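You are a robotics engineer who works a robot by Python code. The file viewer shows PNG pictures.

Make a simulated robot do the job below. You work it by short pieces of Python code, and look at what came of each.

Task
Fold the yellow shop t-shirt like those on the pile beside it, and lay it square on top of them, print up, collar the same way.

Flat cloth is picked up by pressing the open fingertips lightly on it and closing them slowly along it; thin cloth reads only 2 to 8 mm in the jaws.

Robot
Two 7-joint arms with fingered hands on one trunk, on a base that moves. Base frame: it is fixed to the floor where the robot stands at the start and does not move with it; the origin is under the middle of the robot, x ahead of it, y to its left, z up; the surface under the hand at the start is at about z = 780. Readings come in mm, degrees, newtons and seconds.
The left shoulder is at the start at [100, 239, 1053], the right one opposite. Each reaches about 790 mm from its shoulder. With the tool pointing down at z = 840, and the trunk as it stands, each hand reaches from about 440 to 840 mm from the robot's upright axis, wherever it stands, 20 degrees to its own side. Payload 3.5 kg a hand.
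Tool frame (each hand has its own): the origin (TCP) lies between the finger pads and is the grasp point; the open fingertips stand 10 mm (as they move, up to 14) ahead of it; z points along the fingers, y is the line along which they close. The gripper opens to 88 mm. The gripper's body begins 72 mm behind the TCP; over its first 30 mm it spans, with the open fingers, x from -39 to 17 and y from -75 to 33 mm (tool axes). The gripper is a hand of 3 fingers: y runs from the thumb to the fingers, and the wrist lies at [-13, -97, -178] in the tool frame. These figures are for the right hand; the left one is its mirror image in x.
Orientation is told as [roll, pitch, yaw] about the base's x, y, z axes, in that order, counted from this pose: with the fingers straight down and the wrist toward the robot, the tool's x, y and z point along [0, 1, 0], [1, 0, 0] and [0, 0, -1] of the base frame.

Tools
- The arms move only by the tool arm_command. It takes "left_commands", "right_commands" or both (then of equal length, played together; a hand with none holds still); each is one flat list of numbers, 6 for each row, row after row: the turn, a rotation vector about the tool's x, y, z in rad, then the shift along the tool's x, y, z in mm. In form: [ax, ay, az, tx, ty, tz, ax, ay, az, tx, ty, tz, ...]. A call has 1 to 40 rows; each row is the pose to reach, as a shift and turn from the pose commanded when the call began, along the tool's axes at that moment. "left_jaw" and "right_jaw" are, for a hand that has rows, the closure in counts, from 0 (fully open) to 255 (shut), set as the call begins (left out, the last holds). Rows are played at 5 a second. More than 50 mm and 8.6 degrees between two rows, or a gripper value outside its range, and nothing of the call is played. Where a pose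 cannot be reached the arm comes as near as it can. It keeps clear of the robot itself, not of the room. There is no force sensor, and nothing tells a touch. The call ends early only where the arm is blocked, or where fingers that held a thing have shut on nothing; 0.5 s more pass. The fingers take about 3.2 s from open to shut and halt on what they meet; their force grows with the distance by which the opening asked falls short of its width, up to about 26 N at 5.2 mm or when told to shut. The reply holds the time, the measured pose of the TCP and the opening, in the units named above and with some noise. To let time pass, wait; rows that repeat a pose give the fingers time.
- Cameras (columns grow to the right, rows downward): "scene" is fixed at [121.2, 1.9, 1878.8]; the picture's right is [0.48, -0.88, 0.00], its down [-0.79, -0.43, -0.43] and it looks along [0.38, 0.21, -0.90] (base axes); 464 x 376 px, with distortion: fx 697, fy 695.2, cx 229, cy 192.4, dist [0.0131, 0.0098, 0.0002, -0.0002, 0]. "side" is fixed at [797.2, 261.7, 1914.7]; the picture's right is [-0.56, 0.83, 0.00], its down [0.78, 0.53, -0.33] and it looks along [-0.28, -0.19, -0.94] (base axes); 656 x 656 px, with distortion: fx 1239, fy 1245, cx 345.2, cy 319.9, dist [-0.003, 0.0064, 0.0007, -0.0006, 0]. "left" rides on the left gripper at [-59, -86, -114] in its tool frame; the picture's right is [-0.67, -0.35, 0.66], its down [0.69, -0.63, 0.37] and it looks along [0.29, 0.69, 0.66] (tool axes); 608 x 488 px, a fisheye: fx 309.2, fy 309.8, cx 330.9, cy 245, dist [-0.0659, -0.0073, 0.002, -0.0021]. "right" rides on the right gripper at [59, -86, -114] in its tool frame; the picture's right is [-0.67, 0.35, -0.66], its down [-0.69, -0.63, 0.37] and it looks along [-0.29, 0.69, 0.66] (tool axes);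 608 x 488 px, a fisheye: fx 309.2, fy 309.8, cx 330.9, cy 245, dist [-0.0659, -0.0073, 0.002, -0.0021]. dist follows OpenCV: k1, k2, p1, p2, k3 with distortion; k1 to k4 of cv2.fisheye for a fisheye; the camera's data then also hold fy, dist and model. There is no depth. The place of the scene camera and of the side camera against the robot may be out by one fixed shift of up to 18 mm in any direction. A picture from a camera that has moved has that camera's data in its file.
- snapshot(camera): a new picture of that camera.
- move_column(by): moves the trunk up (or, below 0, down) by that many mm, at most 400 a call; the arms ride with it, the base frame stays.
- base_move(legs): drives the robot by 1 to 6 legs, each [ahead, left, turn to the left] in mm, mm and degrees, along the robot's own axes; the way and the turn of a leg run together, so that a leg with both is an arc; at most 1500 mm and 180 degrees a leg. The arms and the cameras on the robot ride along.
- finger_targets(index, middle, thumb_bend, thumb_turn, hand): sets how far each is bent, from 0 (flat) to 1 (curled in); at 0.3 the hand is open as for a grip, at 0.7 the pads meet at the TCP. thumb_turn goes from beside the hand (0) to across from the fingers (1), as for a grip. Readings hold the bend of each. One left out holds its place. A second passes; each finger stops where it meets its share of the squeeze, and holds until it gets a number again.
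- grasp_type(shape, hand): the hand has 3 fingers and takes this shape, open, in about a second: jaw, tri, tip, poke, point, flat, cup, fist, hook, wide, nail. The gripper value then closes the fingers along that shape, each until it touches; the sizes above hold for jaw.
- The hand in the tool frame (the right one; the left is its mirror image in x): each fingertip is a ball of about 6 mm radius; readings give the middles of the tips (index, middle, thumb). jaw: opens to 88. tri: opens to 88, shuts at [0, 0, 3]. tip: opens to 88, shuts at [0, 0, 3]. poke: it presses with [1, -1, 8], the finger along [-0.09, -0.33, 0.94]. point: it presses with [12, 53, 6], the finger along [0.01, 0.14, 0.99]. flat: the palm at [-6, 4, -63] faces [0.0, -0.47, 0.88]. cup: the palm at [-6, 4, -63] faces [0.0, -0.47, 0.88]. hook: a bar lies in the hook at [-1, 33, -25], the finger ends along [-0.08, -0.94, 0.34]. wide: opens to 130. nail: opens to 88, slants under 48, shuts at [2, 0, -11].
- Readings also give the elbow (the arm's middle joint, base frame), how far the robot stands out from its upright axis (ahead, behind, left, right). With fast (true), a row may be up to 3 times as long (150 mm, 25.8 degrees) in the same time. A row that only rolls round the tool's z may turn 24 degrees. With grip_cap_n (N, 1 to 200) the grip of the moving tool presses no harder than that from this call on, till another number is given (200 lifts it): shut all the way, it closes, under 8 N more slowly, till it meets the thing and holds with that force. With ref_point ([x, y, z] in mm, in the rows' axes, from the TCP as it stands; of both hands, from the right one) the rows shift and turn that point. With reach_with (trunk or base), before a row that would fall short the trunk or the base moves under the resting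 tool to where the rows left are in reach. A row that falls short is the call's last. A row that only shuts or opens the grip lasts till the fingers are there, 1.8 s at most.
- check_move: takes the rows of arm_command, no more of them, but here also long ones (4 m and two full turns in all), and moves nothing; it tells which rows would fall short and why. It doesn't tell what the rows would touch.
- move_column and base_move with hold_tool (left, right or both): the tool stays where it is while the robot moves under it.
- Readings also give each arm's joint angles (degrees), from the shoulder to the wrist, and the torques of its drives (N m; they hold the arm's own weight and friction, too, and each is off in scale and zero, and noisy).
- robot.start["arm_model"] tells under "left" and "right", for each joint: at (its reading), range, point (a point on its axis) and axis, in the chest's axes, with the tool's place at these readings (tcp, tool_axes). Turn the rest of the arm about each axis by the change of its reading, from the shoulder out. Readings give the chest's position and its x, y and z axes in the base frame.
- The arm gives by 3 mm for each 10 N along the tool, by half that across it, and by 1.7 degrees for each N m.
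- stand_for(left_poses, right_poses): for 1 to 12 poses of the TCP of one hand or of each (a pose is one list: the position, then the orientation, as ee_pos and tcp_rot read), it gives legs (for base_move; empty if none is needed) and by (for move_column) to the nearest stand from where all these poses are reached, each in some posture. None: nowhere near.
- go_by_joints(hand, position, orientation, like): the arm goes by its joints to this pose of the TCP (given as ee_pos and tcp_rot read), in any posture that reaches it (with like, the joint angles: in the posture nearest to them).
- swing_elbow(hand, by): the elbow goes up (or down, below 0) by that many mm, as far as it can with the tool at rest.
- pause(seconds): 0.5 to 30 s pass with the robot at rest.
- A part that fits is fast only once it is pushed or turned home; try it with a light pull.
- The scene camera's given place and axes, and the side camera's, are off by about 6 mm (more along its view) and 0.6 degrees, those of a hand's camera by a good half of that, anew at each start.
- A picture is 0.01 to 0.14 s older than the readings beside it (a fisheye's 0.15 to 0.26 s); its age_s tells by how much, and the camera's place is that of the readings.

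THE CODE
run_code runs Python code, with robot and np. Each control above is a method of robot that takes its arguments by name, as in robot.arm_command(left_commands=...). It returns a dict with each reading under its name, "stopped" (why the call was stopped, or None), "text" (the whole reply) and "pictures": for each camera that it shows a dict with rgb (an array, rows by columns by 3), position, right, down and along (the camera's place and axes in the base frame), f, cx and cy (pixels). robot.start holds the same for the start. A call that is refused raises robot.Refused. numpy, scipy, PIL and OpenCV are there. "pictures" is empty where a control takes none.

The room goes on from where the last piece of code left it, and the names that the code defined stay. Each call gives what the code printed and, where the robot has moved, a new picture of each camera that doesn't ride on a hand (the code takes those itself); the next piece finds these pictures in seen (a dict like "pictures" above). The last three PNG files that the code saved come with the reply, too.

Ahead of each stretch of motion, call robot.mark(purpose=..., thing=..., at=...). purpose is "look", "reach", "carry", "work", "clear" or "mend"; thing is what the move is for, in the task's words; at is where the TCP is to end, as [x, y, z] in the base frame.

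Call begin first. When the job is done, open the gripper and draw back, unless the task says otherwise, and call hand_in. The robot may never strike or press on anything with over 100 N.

Request:
begin()

```text
The code runs in /workdir/runs/start0.
t: 0.0
left_ee_pos: [447.6, 338.6, 1062.6]
left_tcp_rot: [-0.1, 0.0, 0.0]
left_grip_width: 87.6
left_shape: jaw
left_bend: [0.3, 0.3, 0.3, 0.97]
left_fingertips: [[-5.2, 49.2, 2.0], [9.2, 50.1, 3.5], [0.8, -50.6, 0.4]]
left_joint angles: [46.1, 127.1, -12.1, 123.1, 126.9, -68.7, 57.8]
left_joint torques: [4.02, 8.25, 4.1, -2.55, -0.19, 0.19, 0.12]
left_elbow: [93.0, 485.0, 1229.0]
right_ee_pos: [464.0, -52.0, 998.0]
right_tcp_rot: [0.0, 0.1, 0.0]
right_grip_width: 87.6
right_shape: jaw
right_bend: [0.3, 0.3, 0.3, 0.97]
right_fingertips: [[5.1, 48.8, 1.8], [-8.4, 50.0, 3.1], [0.0, -50.5, 0.5]]
right_joint angles: [130.5, 57.4, -88.0, 125.4, -129.3, 95.8, -110.4]
right_joint torques: [11.22, 2.07, 3.85, -2.81, -0.39, -0.22, 0.02]
right_elbow: [341.0, -347.0, 1230.0]
trunk travel left (down, up): [-144.0, 311.0]
robot x, y, heading: [-1.0, -0.6, -0.2]
stands out: [530.0, 240.0, 560.0, 410.0]
chest position: [49.3, 1.0, 1060.2]
chest axes: [[0.9671, -0.0002, -0.2543], [0.0, 1.0, -0.0009], [0.2543, 0.0009, 0.9671]]
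at 0 s; pictures: scene, side
```

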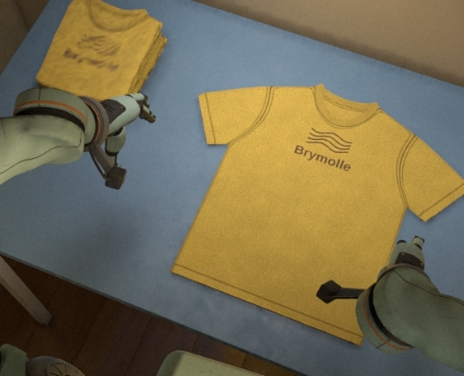

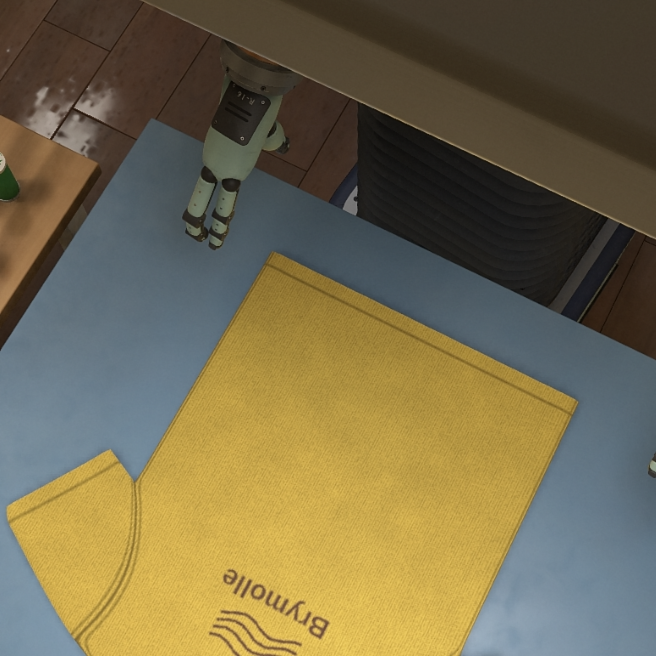

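```python
from PIL import Image
import cv2, json
print(robot.start.keys())
for k,v in robot.start['pictures'].items():
    print(k,{a:b for a,b in v.items() if a!='rgb'})
print(json.dumps(robot.start['arm_model'],default=lambda x:np.array(x).tolist()))
P={}
for c in ['scene','side','left','right']:
    r=robot.snapshot(camera=c)
    P[c]=r['pictures'][c]
    print(c,{a:b for a,b in P[c].items() if a!='rgb'})
Image.fromarray(P['scene']['rgb']).resize((1392,1128),Image.LANCZOS).save('scene.png')
Image.fromarray(P['left']['rgb']).resize((1216,976),Image.LANCZOS).save('left.png')
Image.fromarray(P['right']['rgb']).resize((1216,976),Image.LANCZOS).save('right.png')
```

```text
dict_keys(['stopped', 'text', 't', 'left_ee_pos', 'left_tcp_rot', 'left_grip_width', 'left_shape', 'left_bend', 'left_fingertips', 'left_joint angles', 'left_joint torques', 'left_elbow', 'right_ee_pos', 'right_tcp_rot', 'right_grip_width', 'right_shape', 'right_bend', 'right_fingertips', 'right_joint angles', 'right_joint torques', 'right_elbow', 'trunk travel left (down, up)', 'robot x, y, heading', 'stands out', 'chest position', 'chest axes', 'pictures', 'arm_model'])
scene {'position': array([ 121.2,    1.9, 1878.8]), 'right': array([ 0.4804, -0.877 ,  0.    ]), 'down': array([-0.7921, -0.4339, -0.4292]), 'along': array([ 0.3764,  0.2062, -0.9032]), 'f': 697.0, 'cx': 229.0, 'cy': 192.4, 'fy': 695.2, 'dist': array([ 0.0131,  0.0098,  0.0002, -0.0002,  0.    ]), 'model': 'radial', 'age_s': 0.111}
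right {'position': array([ 378.3,    7. , 1110.9]), 'right': array([ 0.3506, -0.669 ,  0.6554]), 'down': array([-0.6294, -0.6865, -0.3641]), 'along': array([ 0.6935, -0.2849, -0.6617]), 'f': 309.2, 'cx': 330.9, 'cy': 245.0, 'fy': 309.8, 'dist': array([-0.0659, -0.0073,  0.002 , -0.0021]), 'model': 'fisheye', 'age_s': 0.253}
left {'position': array([ 362.8,  279.8, 1176.7]), 'right': array([-0.3479, -0.6721, -0.6538]), 'down': array([-0.6311,  0.6835, -0.3668]), 'along': array([ 0.6934,  0.285 , -0.6619]), 'f': 309.2, 'cx': 330.9, 'cy': 245.0, 'fy': 309.8, 'dist': array([-0.0659, -0.0073,  0.002 , -0.0021]), 'model': 'fisheye', 'age_s': 0.182}
side {'position': array([ 797.2,  261.7, 1914.7]), 'right': array([-0.5612,  0.8277,  0.    ]), 'down': array([ 0.7804,  0.5291, -0.3333]), 'along': array([-0.2759, -0.1871, -0.9428]), 'f': 1239.0, 'cx': 345.2, 'cy': 319.9, 'fy': 1245.0, 'dist': array([-0.003 ,  0.0064,  0.0007, -0.0006,  0.    ]), 'model': 'radial', 'age_s': 0.089}
{"left": {"at": [46.13, 127.15, -12.11, 123.1, 126.85, -68.71, 57.81], "range": [[-66.0, 170.0], [-23.0, 147.0], [-147.0, 147.0], [2.0, 144.0], [-164.0, 164.0], [-164.0, 164.0], [-172.0, 172.0]], "point": [[36.2, 172.0, 0.7], [50.5, 237.6, 6.6], [28.1, 312.4, 52.1], [-0.5, 483.9, 174.7], [81.5, 453.3, 214.1], [241.0, 349.2, 252.9], [284.2, 349.2, 218.9]], "axis": [[0.0012, -0.9551, -0.2964], [0.6907, -0.2135, 0.6909], [0.248, -0.8275, -0.5037], [0.5192, 0.5525, -0.652], [-0.8205, 0.5356, -0.1996], [-0.8457, -0.4616, -0.268], [-0.7869, -0.0002, 0.6171]], "slides": [false, false, false, false, false, false, false], "tcp": [380.3, 336.6, 105.9], "tool_axes": [[-0.0003, 1.0, 0.0], [0.9664, 0.0003, 0.2571], [0.2571, 0.0001, -0.9664]]}, "right": {"at": [130.48, 57.41, -88.02, 125.38, -129.28, 95.84, -110.44],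 "range": [[-66.0, 170.0], [-23.0, 147.0], [-147.0, 147.0], [2.0, 144.0], [-164.0, 164.0], [-164.0, 164.0], [-172.0, 172.0]], "point": [[36.3, -174.0, 0.4], [51.4, -231.7, 31.8], [103.6, -274.3, 91.9], [239.1, -348.7, 238.1], [264.8, -256.2, 237.0], [273.8, -66.9, 194.1], [317.0, -66.8, 160.1]], "axis": [[-0.0007, -0.9556, 0.2946], [0.6517, -0.224, -0.7247], [0.5787, -0.4709, 0.6659], [-0.6682, 0.1943, 0.7181], [0.0462, 0.9743, -0.2206], [-0.1083, 0.3042, -0.9464], [0.7862, 0.0012, -0.618]], "slides": [false, false, false, false, false, false, false], "tcp": [412.9, -53.9, 47.0], "tool_axes": [[0.0, 1.0, 0.0019], [0.9667, -0.0004, 0.2559], [0.2559, 0.0018, -0.9667]]}}
scene {'position': array([ 121.2,    1.9, 1878.8]), 'right': array([ 0.4804, -0.877 ,  0.    ]), 'down': array([-0.7921, -0.4339, -0.4292]), 'along': array([ 0.3764,  0.2062, -0.9032]), 'f': 697.0, 'cx': 229.0, 'cy': 192.4, 'fy': 695.2, 'dist': array([ 0.0131,  0.0098,  0.0002, -0.0002,  0.    ]), 'model': 'radial', 'age_s': 0.111}
side {'position': array([ 797.2,  261.7, 1914.7]), 'right': array([-0.5612,  0.8277,  0.    ]), 'down': array([ 0.7804,  0.5291, -0.3333]), 'along': array([-0.2759, -0.1871, -0.9428]), 'f': 1239.0, 'cx': 345.2, 'cy': 319.9, 'fy': 1245.0, 'dist': array([-0.003 ,  0.0064,  0.0007, -0.0006,  0.    ]), 'model': 'radial', 'age_s': 0.089}
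left {'position': array([ 362.8,  279.8, 1176.7]), 'right': array([-0.3479, -0.6721, -0.6538]), 'down': array([-0.6311,  0.6835, -0.3668]), 'along': array([ 0.6934,  0.285 , -0.6619]), 'f': 309.2, 'cx': 330.9, 'cy': 245.0, 'fy': 309.8, 'dist': array([-0.0659, -0.0073,  0.002 , -0.0021]), 'model': 'fisheye', 'age_s': 0.182}
right {'position': array([ 378.3,    7. , 1110.9]), 'right': array([ 0.3506, -0.669 ,  0.6554]), 'down': array([-0.6294, -0.6865, -0.3641]), 'along': array([ 0.6935, -0.2849, -0.6617]), 'f': 309.2, 'cx': 330.9, 'cy': 245.0, 'fy': 309.8, 'dist': array([-0.0659, -0.0073,  0.002 , -0.0021]), 'model': 'fisheye', 'age_s': 0.253}
at 0 s; pictures: scene.png, left.png, right.png
```

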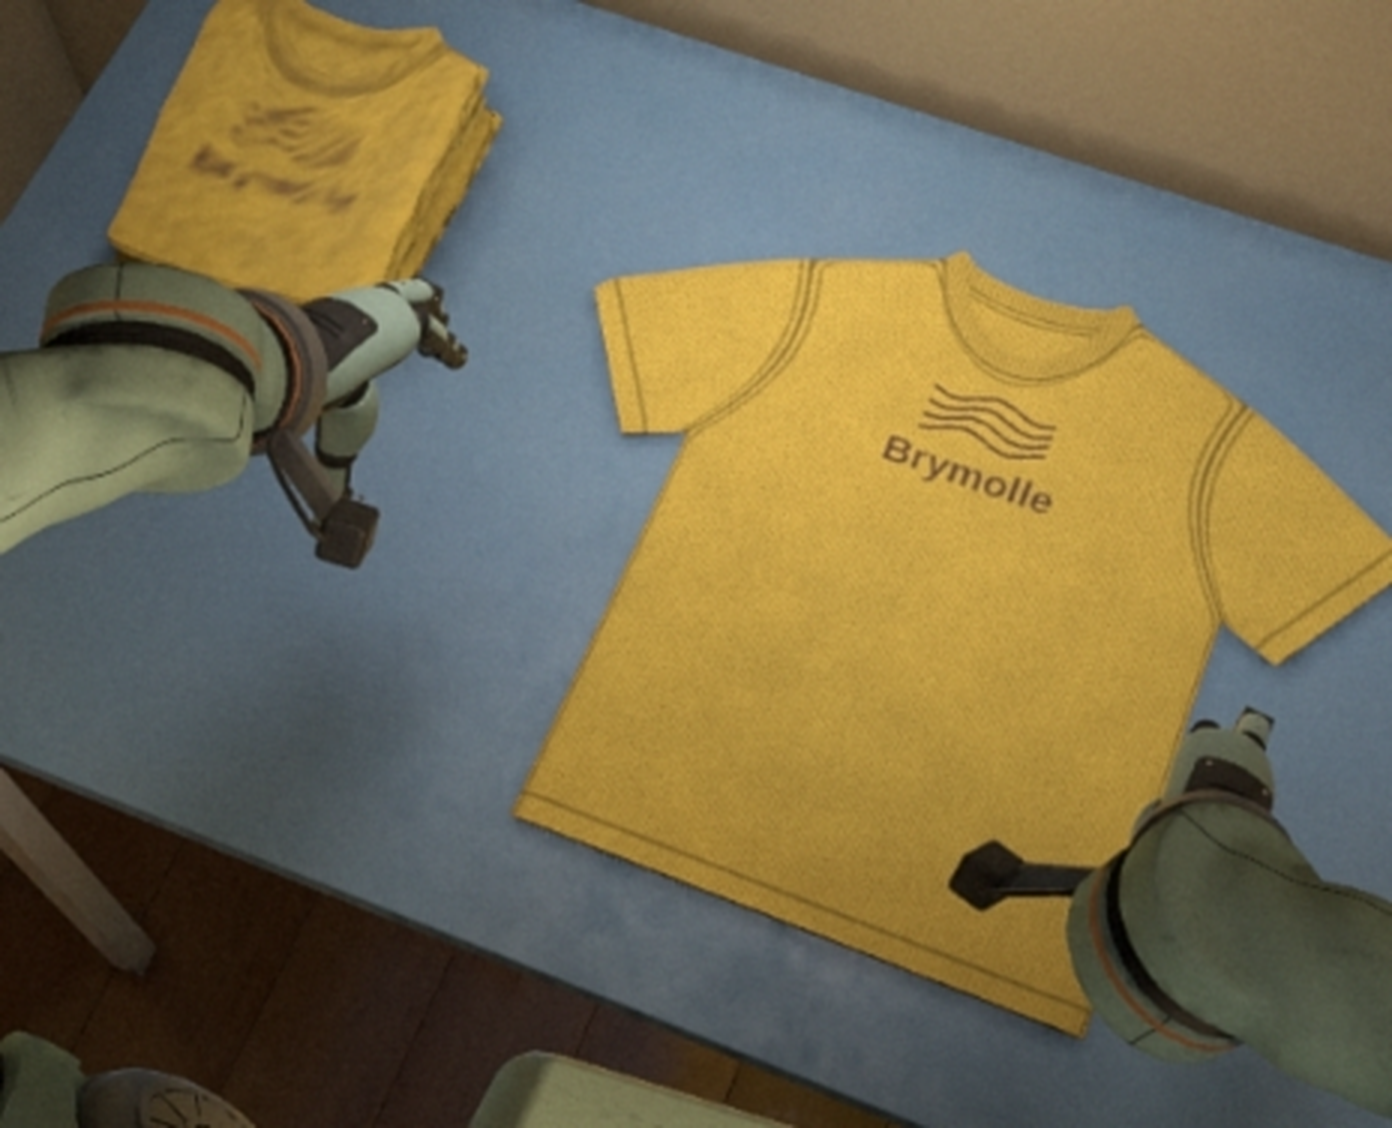

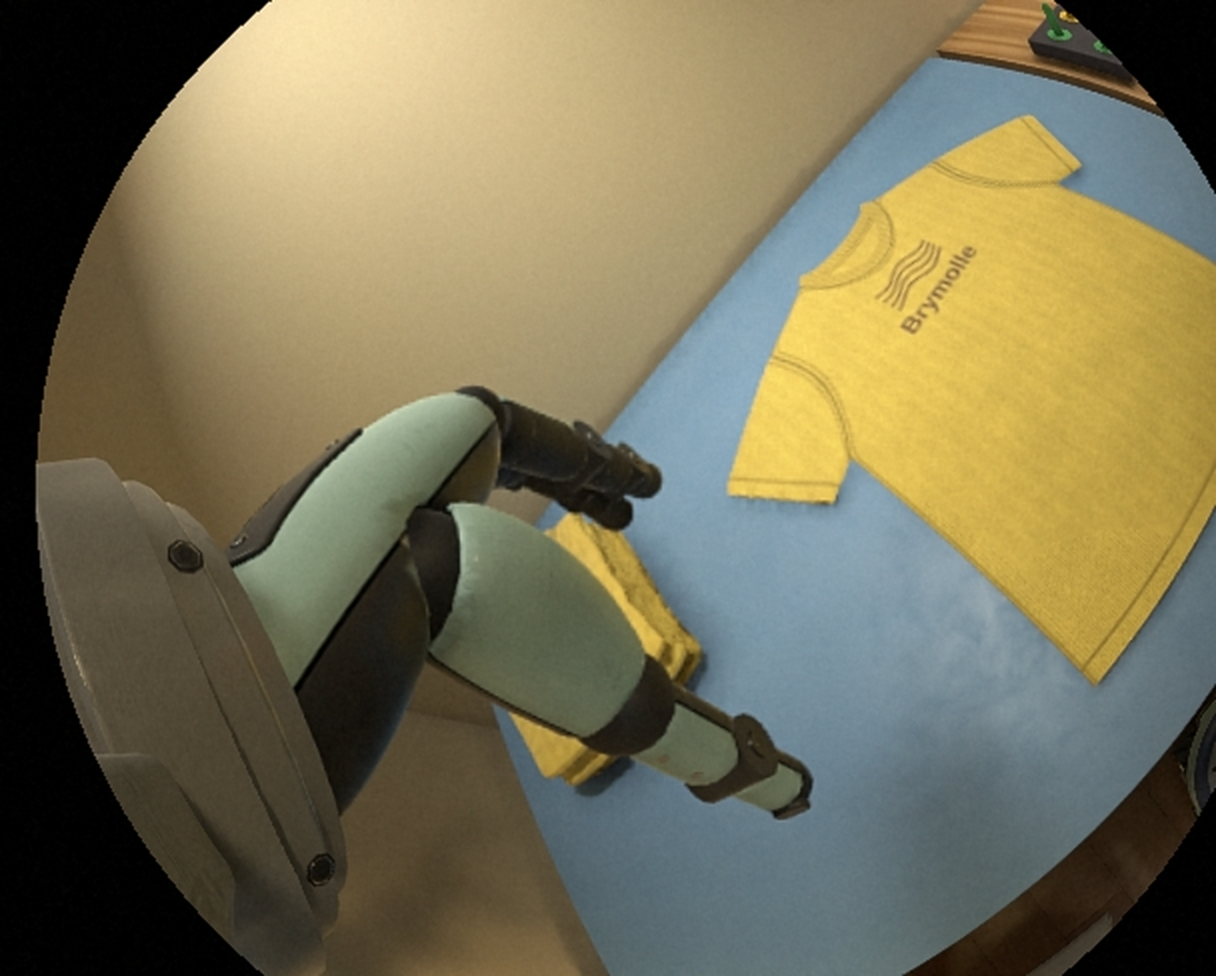

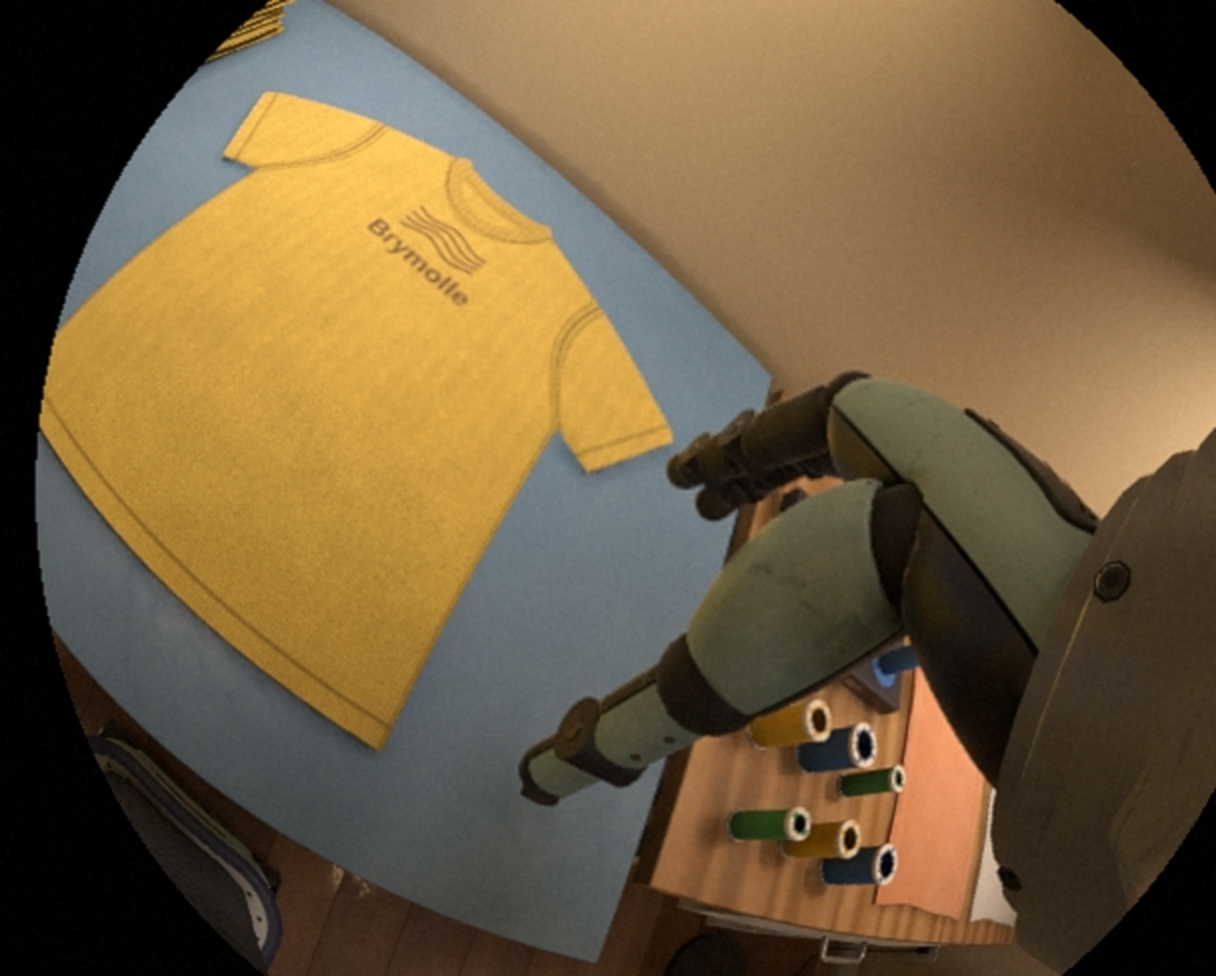

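```python
from PIL import ImageDraw
def proj(cam,X):
    X=np.asarray(X,float); sh=X.shape[:-1]; X=X.reshape(-1,3)
    d=X-cam['position']
    x=d@cam['right']; y=d@cam['down']; z=d@cam['along']
    k=cam['dist']
    if cam['model']=='fisheye':
        r=np.hypot(x,y); th=np.arctan2(r,z)
        thd=th*(1+k[0]*th**2+k[1]*th**4+k[2]*th**6+k[3]*th**8)
        s=thd/np.maximum(r,1e-9); u=x*s; v=y*s
        bad=th>1.45
    else:
        a=x/z;b=y/z;r2=a*a+b*b
        f=1+k[0]*r2+k[1]*r2**2+k[4]*r2**3
        u=a*f+2*k[2]*a*b+k[3]*(r2+2*a*a); v=b*f+k[2]*(r2+2*b*b)+2*k[3]*a*b
        bad=z<=0
    o=np.stack([u*cam['f']+cam['cx'],v*cam['fy']+cam['cy']],-1); o[bad]=-1e4
    return o.reshape(sh+(2,))
def ray(cam,uv):
    K=np.array([[cam['f'],0,cam['cx']],[0,cam['fy'],cam['cy']],[0,0,1]])
    p=np.array(uv,float).reshape(1,1,2)
    if cam['model']=='fisheye':
        u=(uv[0]-cam['cx'])/cam['f'];v=(uv[1]-cam['cy'])/cam['fy'];thd=np.hypot(u,v);th=thd;k=cam['dist']
        for i in range(50): th=thd/(1+k[0]*th**2+k[1]*th**4+k[2]*th**6+k[3]*th**8)
        d=np.array([u/thd*np.sin(th),v/thd*np.sin(th),np.cos(th)])
    else:
        q=cv2.undistortPoints(p,K,np.array(cam['dist']))[0,0]; d=np.array([q[0],q[1],1])
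    d=d[0]*cam['right']+d[1]*cam['down']+d[2]*cam['along']
    return d/np.linalg.norm(d)
def unproj(cam,uv,z=780):
    d=ray(cam,uv); return cam['position']+d*(z-cam['position'][2])/d[2]
def tri(obs):
    A=np.zeros((3,3));b=np.zeros(3)
    for cam,uv in obs:
        d=ray(cam,uv);M=np.eye(3)-np.outer(d,d);A+=M;b+=M@cam['position']
    X=np.linalg.solve(A,b)
    return X,[float(np.linalg.norm(np.cross(X-c['position'],ray(c,uv)))) for c,uv in obs]
def ortho(cam,z=780,xr=(250,1100),yr=(-400,950),s=1.0,grid=True,step=100):
    xs=np.arange(xr[1],xr[0],-1/s); ys=np.arange(yr[1],yr[0],-1/s)
    X,Y=np.meshgrid(xs,ys,indexing='ij')
    uv=proj(cam,np.stack([X,Y,np.full_like(X,z)],-1)).astype(np.float32)
    im=cv2.remap(cam['rgb'],uv[...,0],uv[...,1],cv2.INTER_CUBIC)
    im=Image.fromarray(im)
    if grid:
        d=ImageDraw.Draw(im,'RGBA')
        for x in range(int(np.ceil(xr[0]/step))*step,xr[1],step):
            r=(xr[1]-x)*s; d.line([(0,r),(im.size[0],r)],fill=(255,255,255,70)); d.text((2,r),str(x),fill=(255,255,255,255))
        for y in range(int(np.ceil(yr[0]/step))*step,yr[1],step):
            c=(yr[1]-y)*s; d.line([(c,0),(c,im.size[1])],fill=(255,255,255,70)); d.text((c+2,2),str(y),fill=(255,255,255,255))
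    return im
ortho(P['scene']).save('o1.png'); ortho(P['left']).save('o2.png'); ortho(P['right']).save('o3.png')
```

```text
at 0 s; pictures: o1.png, o2.png, o3.png
```

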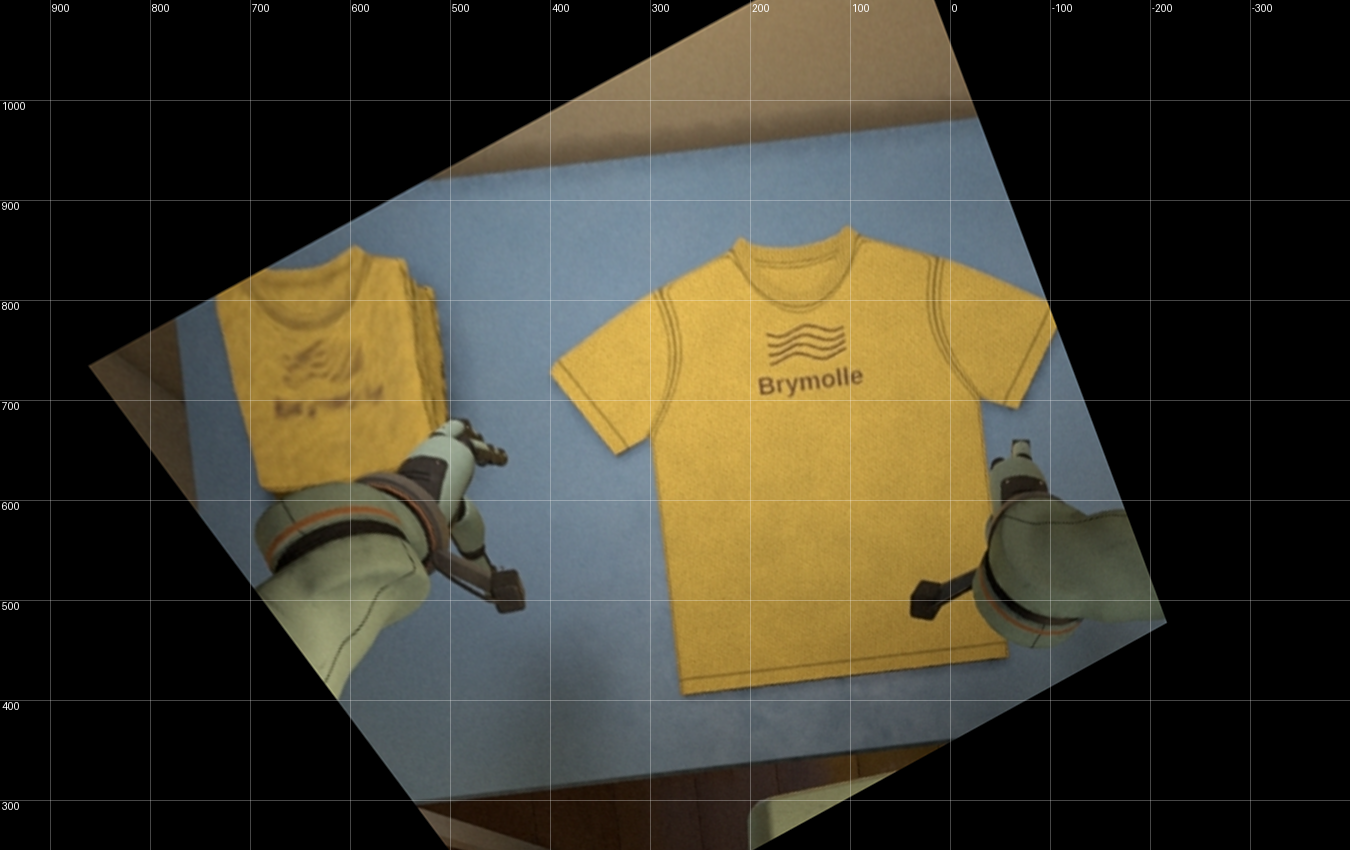

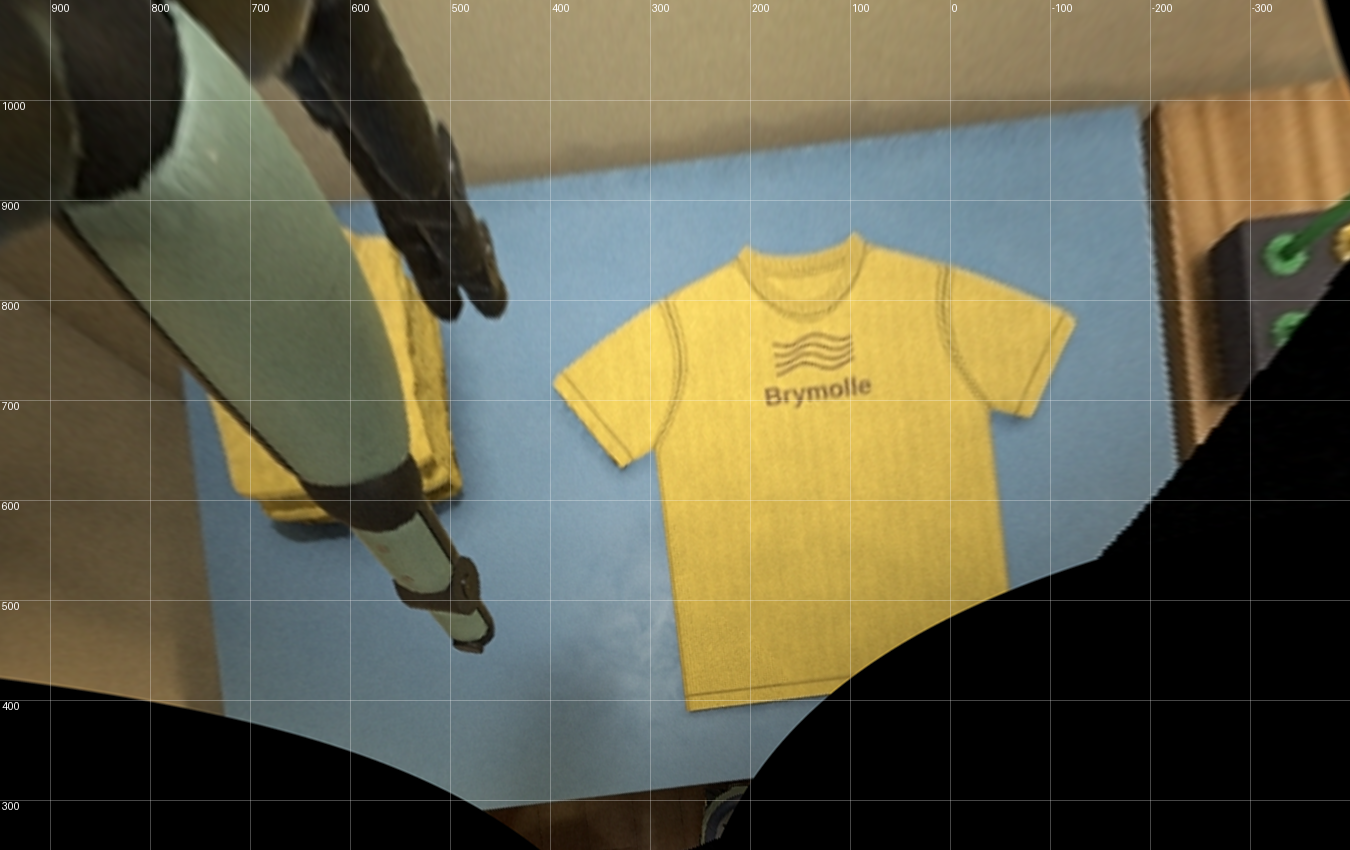

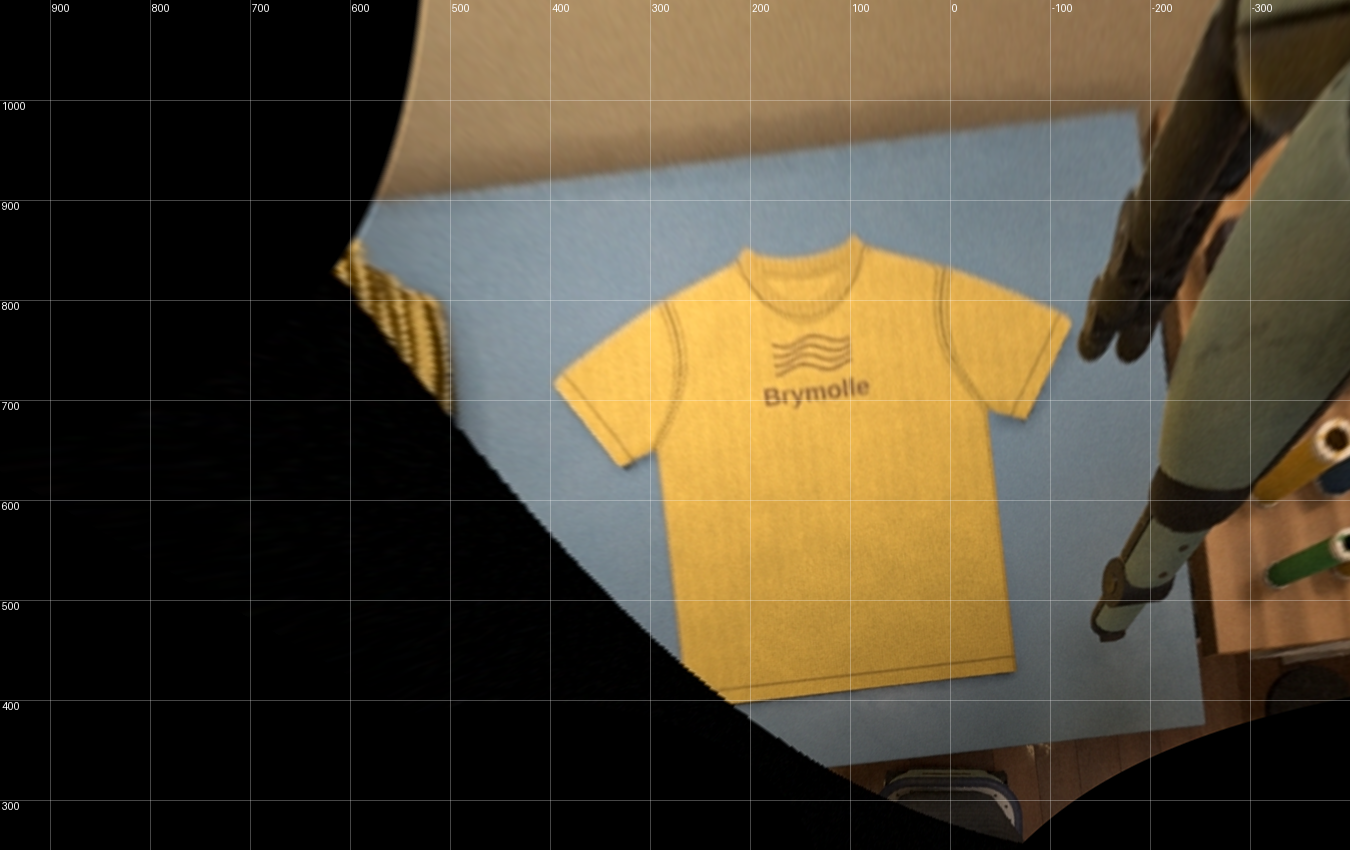

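```python
def crop(cam,box,s,name=None,ticks=10,gain=1.0):
    im=Image.fromarray(np.clip(cam['rgb'].astype(float)*gain,0,255).astype(np.uint8)).crop(box); im=im.resize((im.size[0]*s,im.size[1]*s),Image.BICUBIC)
    d=ImageDraw.Draw(im,'RGBA')
    for u in range((box[0]//ticks+1)*ticks,box[2],ticks):
        c=(u+.5-box[0])*s; d.line([(c,0),(c,8)],fill='white'); d.text((c+2,8),str(u),fill='white')
    for v in range((box[1]//ticks+1)*ticks,box[3],ticks):
        c=(v+.5-box[1])*s; d.line([(0,c),(8,c)],fill='white'); d.text((10,c-5),str(v),fill='white')
    if name: im.save(name)
    return im
def avg(c,n=6):
    ps=[robot.snapshot(camera=c)['pictures'][c] for i in range(n)]
    p=dict(ps[-1]); p['rgb']=np.mean([q['rgb'] for q in ps],0).round().astype(np.uint8); return p
P0={c:avg(c) for c in ['scene','side','left','right']}
crop(P0['scene'],(20,0,190,120),7,'a.png',gain=1.2)
crop(P0['left'],(235,240,375,410),7,'b.png')
crop(P0['right'],(90,0,190,90),10,'c.png')
```

```text
at 0 s; pictures: a.png, b.png, c.png
```

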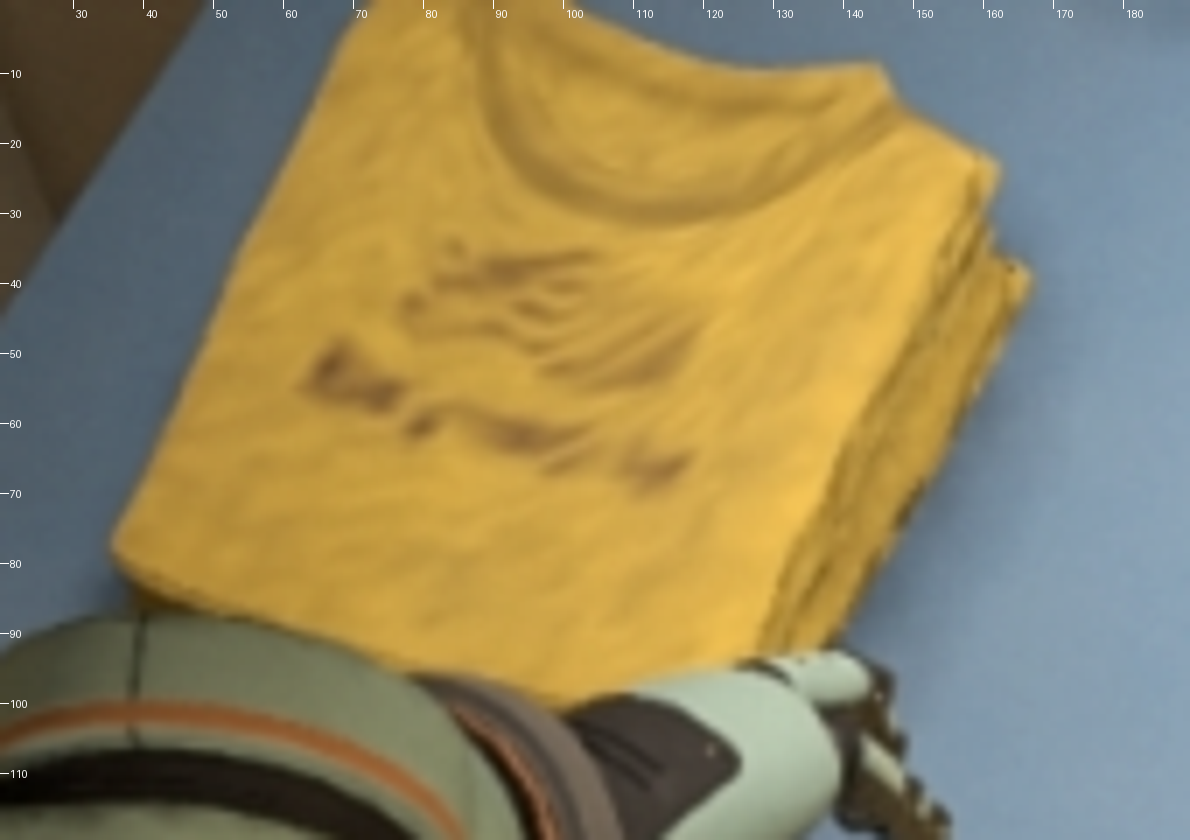

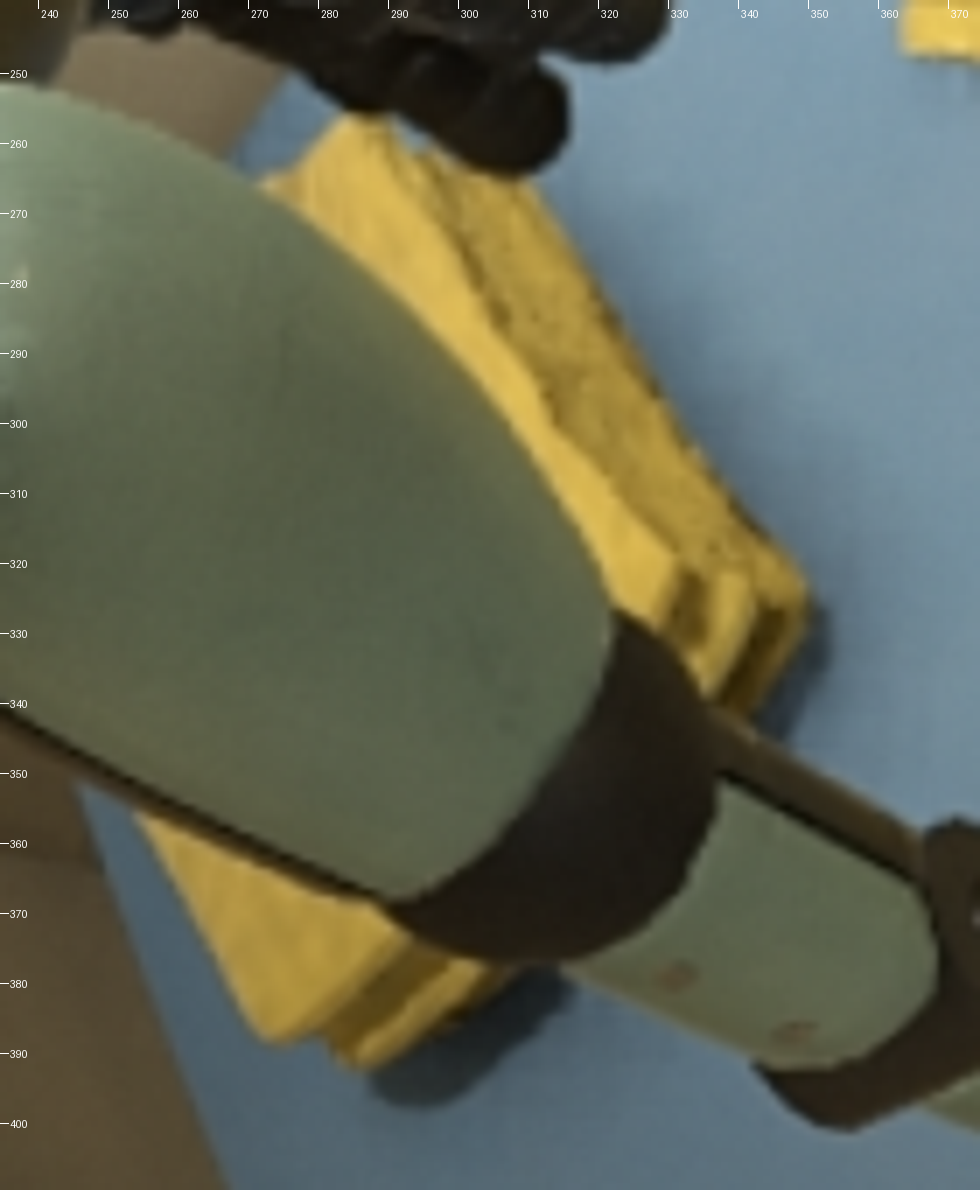

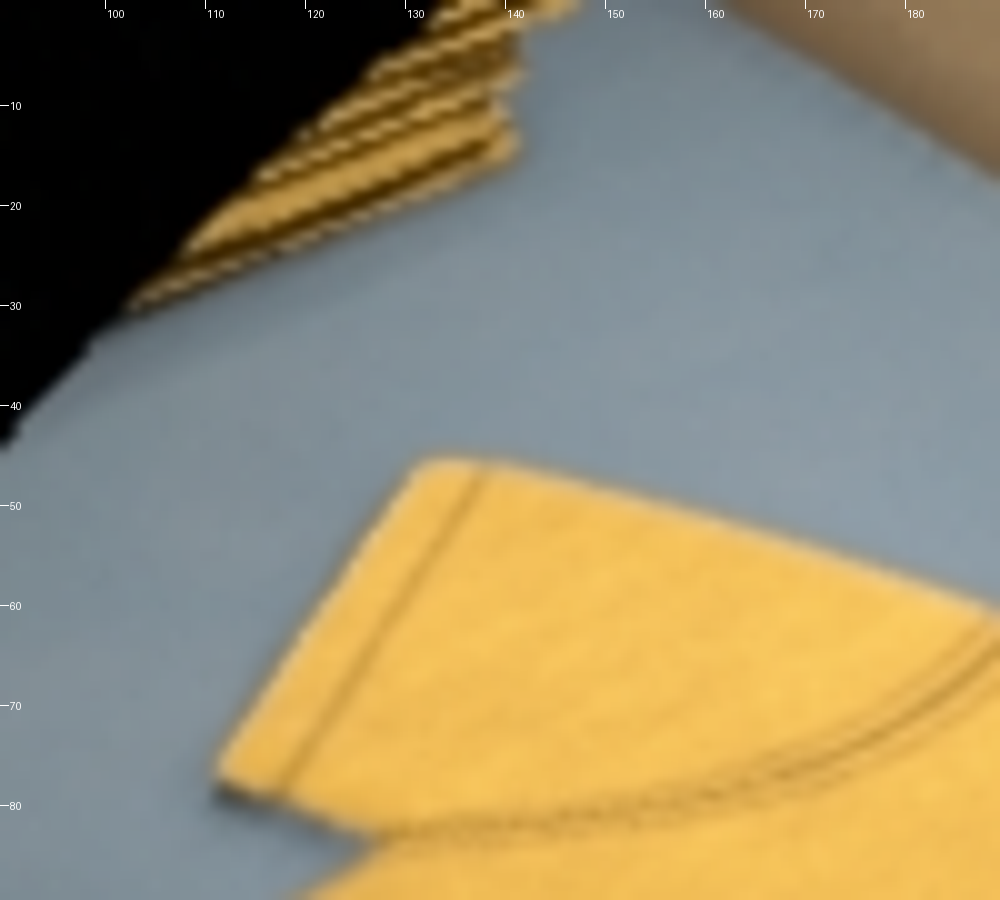

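```python
from scipy.optimize import least_squares
from scipy.spatial.transform import Rotation as Rot
def o2w(c,r,xr=(250,1100),yr=(-400,950),s=1.0,z=780): return np.array([xr[1]-r/s,yr[1]-c/s,z])
# approximate features in the right-camera ortho
feat={'hemR':(1015,671),'hemL':(689,711),'pitR':(988,408),'pitL':(657,451),'slR_lo':(1026,419),'slL_lo':(624,468),'slL_hi':(554,382),'slR_hi':(1073,320),'colL':(746,248),'colR':(853,234),'B':(775,395),'e':(860,386),'wave':(812,353),'neck':(803,310),'shL':(665,300),'shR':(945,267)}
def orth_raw(cam,z=780):
    return np.array(ortho(cam,z=z,grid=False))
O={c:orth_raw(P0[c]) for c in P0}
def fe(im):
    im=im.astype(np.float32); g=(im[...,0]+im[...,1])/2-im[...,2]*0.7; return cv2.GaussianBlur(g,(0,0),1.2)
F={c:fe(O[c]) for c in O}
obs={}
for n,(c0,r0) in feat.items():
    ref='left' if n=='hemL' else 'right'
    T=F[ref][r0-22:r0+23,c0-22:c0+23]
    for c in O:
        S=F[c][r0-52:r0+53,c0-52:c0+53]
        m=cv2.matchTemplate(S,T,cv2.TM_CCOEFF_NORMED); _,mx,_,loc=cv2.minMaxLoc(m)
        cc,rr=c0+loc[0]-30,r0+loc[1]-30
        if mx>0.8 and O[c][rr-22:rr+23,cc-22:cc+23].sum(-1).min()>0:
            obs[(n,c)]=proj(P0[c],o2w(cc,rr))
            print(n,c,round(mx,2),loc[0]-30,loc[1]-30,end=' | ')
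    print()
Image.fromarray(O['side']).save('a.png')
```

```text
hemR scene 0.98 -8 -14 | hemR side 1.0 -2 -16 | hemR right 1.0 0 0 | 
hemL scene 1.0 -6 -16 | hemL side 1.0 -2 -18 | hemL left 1.0 0 0 | 
pitR scene 1.0 -8 -11 | pitR side 0.99 -1 -15 | pitR left 1.0 2 -1 | pitR right 1.0 0 0 | 
pitL scene 1.0 -6 -12 | pitL left 1.0 -1 1 | pitL right 1.0 0 0 | 
slR_lo scene 1.0 -8 -11 | slR_lo side 0.99 -1 -14 | slR_lo left 1.0 5 -1 | slR_lo right 1.0 0 0 | 
slL_lo scene 1.0 -4 -13 | slL_lo left 1.0 0 0 | slL_lo right 1.0 0 0 | 
slL_hi scene 1.0 -4 -12 | slL_hi left 1.0 -1 0 | slL_hi right 1.0 0 0 | 
slR_hi left 0.98 5 -2 | slR_hi right 1.0 0 0 | 
colL scene 1.0 -6 -11 | colL left 1.0 -1 -2 | colL right 1.0 0 0 | 
colR scene 1.0 -6 -10 | colR left 1.0 1 -2 | colR right 1.0 0 0 | 
B scene 0.99 -6 -11 | B left 0.99 1 -1 | B right 1.0 0 0 | 
e scene 0.99 -6 -11 | e side 0.95 0 -14 | e left 1.0 2 -1 | e right 1.0 0 0 | 
wave scene 0.95 -6 -11 | wave left 0.99 1 -1 | wave right 1.0 0 0 | 
neck scene 0.98 -6 -10 | neck left 0.99 1 -1 | neck right 1.0 0 0 | 
shL scene 1.0 -4 -12 | shL left 1.0 0 -2 | shL right 1.0 0 0 | 
shR scene 1.0 -7 -10 | shR left 1.0 3 -2 | shR right 1.0 0 0 |
at 0 s; pictures: a.png
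```

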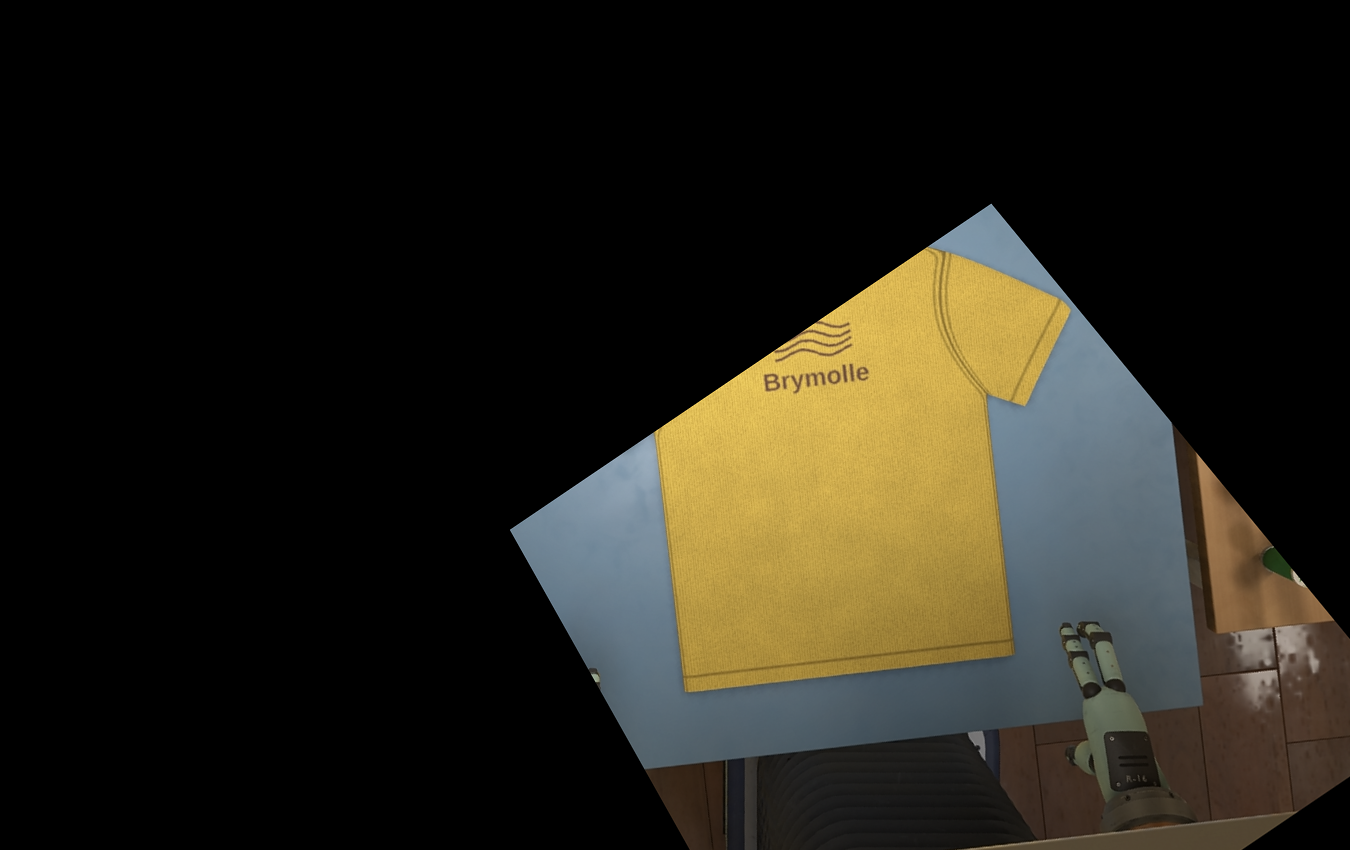

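```python
names=list(feat); cams=['scene','side','left','right']
def adj(cam,p):
    R=Rot.from_rotvec(p[3:6]).as_matrix(); c=dict(cam); c['position']=cam['position']+p[:3]
    for k in ['right','down','along']: c[k]=R@cam[k]
    return c
# subpixel refinement of observations
def subpix():
    ob={}
    for n,(c0,r0) in feat.items():
        ref='left' if n=='hemL' else 'right'
        T=F[ref][r0-22:r0+23,c0-22:c0+23]
        for c in O:
            if (n,c) not in obs: continue
            S=F[c][r0-52:r0+53,c0-52:c0+53]
            m=cv2.matchTemplate(S,T,cv2.TM_CCOEFF_NORMED); _,mx,_,(a,b)=cv2.minMaxLoc(m)
            da=0.5*(m[b,a-1]-m[b,a+1])/(m[b,a-1]-2*m[b,a]+m[b,a+1]); db=0.5*(m[b-1,a]-m[b+1,a])/(m[b-1,a]-2*m[b,a]+m[b+1,a])
            ob[(n,c)]=proj(P0[c],o2w(c0+a+da-30,r0+b+db-30))
    return ob
obs2=subpix()
def res(v):
    z=v[0]; sh=v[1:4]; cp=v[4:28].reshape(4,6); pts=v[28:].reshape(-1,2); r=[]
    C={c:adj(P0[c],np.r_[cp[i,:3]+(sh if i<2 else 0),cp[i,3:]]) for i,c in enumerate(cams)}
    for (n,c),uv in obs2.items():
        r+=list((proj(C[c],np.r_[pts[names.index(n)],z])-uv)/0.4)
    r+=list(sh/10)
    for i in range(4):
        k=1 if i<2 else .55
        r+=list(cp[i,:3]/(3.5*k))+list(cp[i,3:]/(np.radians(.35)*k))
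    r.append((z-782)/5)
    return np.array(r)
v0=np.r_[780,np.zeros(27),np.array([o2w(*feat[n])[:2] for n in names]).ravel()]
sol=least_squares(res,v0,loss='soft_l1'); v=sol.x
cov=np.linalg.inv(sol.jac.T@sol.jac)
print('z',v[0],np.sqrt(cov[0,0]),'shift',v[1:4].round(1),'rms',np.sqrt(np.mean(res(v)**2)))
cp=v[4:28].reshape(4,6); print(np.c_[cp[:,:3],np.degrees(cp[:,3:])].round(2))
CAL={c:np.r_[cp[i,:3]+(v[1:4] if i<2 else 0),cp[i,3:]] for i,c in enumerate(cams)}
C0={c:adj(P0[c],CAL[c]) for c in cams}
pts={n:v[28:].reshape(-1,2)[i] for i,n in enumerate(names)}
for n in names: print(n,pts[n].round(1))
# pile top corners
for n,a,b in [('nearL',(35.3,77.5),(272.5,388)),('farR',(161.5,22.5),(285.5,256))]:
    print(n,tri([(C0['scene'],a),(C0['left'],b)]))
print('bottom farR',tri([(C0['scene'],(166.5,39.5)),(C0['right'],(141,14))]))
for z in (815,825,835):
    print(z,[unproj(C0['scene'],p,z)[:2].round() for p in [(35.3,77.5),(161.5,22.5),(144.5,8.5),(67,5),(127,92)]],unproj(C0['left'],(331,320),z)[:2].round())
```

```text
z 782.7647597222258 2.844166810049232 shift [-15.3  -3.7   5. ] rms 0.3888269364841386
[[-0.71 -0.86  3.86 -0.11  0.02  0.06]
 [-0.33  0.41 -2.52  0.19  0.09  0.14]
 [ 1.19 -0.14 -1.36  0.15  0.01 -0.08]
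 [-0.76  0.28  0.93  0.11 -0.02  0.04]]
hemR [428.4 -63.6]
hemL [389.9 262.1]
pitR [690.1 -36.4]
pitL [647.  294.3]
slR_lo [678.4 -74.7]
slL_lo [630.3 325.8]
slL_hi [716.2 396.1]
slR_hi [ 776.9 -121.2]
colL [849.7 205.2]
colR [863.3  97.9]
B [702.7 175.4]
e [711.5  90.8]
wave [744.5 138.7]
neck [787.3 147.6]
shL [798.5 285.2]
shR [830.2   6. ]
nearL (array([577.58144029, 655.73324175, 832.3169111 ]), [0.02705652136619343, 0.02705652136629827])
farR (array([796.5669488 , 523.00778346, 829.95868223]), [1.5719220422934075, 1.5719220422934115])
bottom farR (array([794.82778077, 512.39873027, 787.00854929]), [0.7661617846505031, 0.7661617846505485])
815 [array([585., 667.]), array([807., 529.]), array([820., 575.]), array([754., 712.]), array([640., 502.])] [621. 498.]
825 [array([581., 660.]), array([800., 524.]), array([813., 570.]), array([748., 705.]), array([635., 497.])] [614. 492.]
835 [array([576., 654.]), array([794., 519.]), array([807., 565.]), array([742., 698.]), array([630., 492.])] [607. 486.]
at 0 s; pictures: none, as the robot has not moved
```

```python
a=ortho(C0['scene'],z=831,xr=(540,860),yr=(440,740),s=3,step=20); b=ortho(C0['left'],z=831,xr=(540,860),yr=(440,740),s=3,step=20)
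im=Image.new('RGB',(1800,960)); im.paste(a,(0,0)); im.paste(b,(900,0)); im.save('a.png')
ortho(C0['scene'],z=782,xr=(360,900),yr=(-150,430),s=2,step=50).save('b.png')
R0=np.array([[0,1,0],[1,0,0],[0,0,-1.]]).T
def Rm(rpy): return Rot.from_euler('xyz',rpy,degrees=True).as_matrix()@R0
def rpy(R): return Rot.from_matrix(R@R0.T).as_euler('xyz',degrees=True)
hem=(pts['hemL']+pts['hemR'])/2; col=(pts['colL']+pts['colR'])/2
eu=(col-hem)/np.linalg.norm(col-hem); ev=np.array([-eu[1],eu[0]])
print(hem,eu,np.degrees(np.arctan2(eu[1],eu[0])))
for n in names: print(n,((pts[n]-hem)@eu).round(1),((pts[n]-hem)@ev).round(1))
def S(u,v_,z): return np.r_[hem+eu*u+ev*v_,z]
for v_ in (-88,88):
  for far in ('right','left'):
    for pit in (0,-20,-40):
        fy=90 if far=='right' else -90
        Rf=Rot.from_euler('z',6.7,degrees=True).as_matrix()@Rot.from_euler('y',pit,degrees=True).as_matrix()@Rm([0,0,fy])
        Rn=Rm([0,0,-fy+6.7])
        pf=list(S(415,v_,792))+list(rpy(Rf)); pn=list(S(20,v_,792))+list(rpy(Rn))
        kw={'right_poses':[pf],'left_poses':[pn]} if far=='right' else {'left_poses':[pf],'right_poses':[pn]}
        try: r=robot.stand_for(**kw); print(v_,far,pit,r['text'] if r else r)
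        except Exception as e: print(v_,far,pit,e)
```

```text
[409.13277761  99.25130071] [0.99323267 0.11614156] 6.669472603320355
hemR 0.2 -164.0
hemL -0.2 164.0
pitR 263.3 -167.3
pitL 258.9 166.1
slR_lo 247.2 -204.1
slL_lo 246.0 199.3
slL_hi 339.4 259.2
slR_hi 339.7 -261.7
colL 449.9 54.0
colR 450.9 -54.0
B 300.4 41.6
e 299.3 -43.5
wave 337.7 0.2
neck 381.2 4.1
shL 408.3 139.5
shR 407.4 -141.5
-88 right 0 legs: [[225.0, 0.0, 0.0], [0.0, 0.0, 30.0]]
by: 0.0
-88 right -20 legs: [[150.0, 0.0, 0.0], [0.0, 0.0, 15.0]]
by: -100.0
-88 right -40 legs: [[150.0, 75.0, 0.0]]
by: -100.0
-88 left 0 legs: [[225.0, 75.0, 0.0], [0.0, 0.0, -15.0]]
by: 0.0
-88 left -20 legs: [[150.0, -75.0, 0.0], [0.0, 0.0, -15.0]]
by: 0.0
-88 left -40 legs: [[75.0, 0.0, 0.0], [0.0, 0.0, -15.0]]
by: -100.0
88 right 0 legs: [[225.0, 225.0, 0.0], [0.0, 0.0, 15.0]]
by: 0.0
88 right -20 legs: [[150.0, 150.0, 0.0], [0.0, 0.0, 30.0]]
by: 0.0
88 right -40 legs: [[150.0, 150.0, 0.0], [0.0, 0.0, 15.0]]
by: 0.0
88 left 0 legs: [[225.0, 75.0, 0.0], [0.0, 0.0, -15.0]]
by: 0.0
88 left -20 legs: [[150.0, 75.0, 0.0]]
by: -100.0
88 left -40 legs: [[75.0, 75.0, 0.0]]
by: -100.0
at 0 s; pictures: scene, side, a.png, b.png
```

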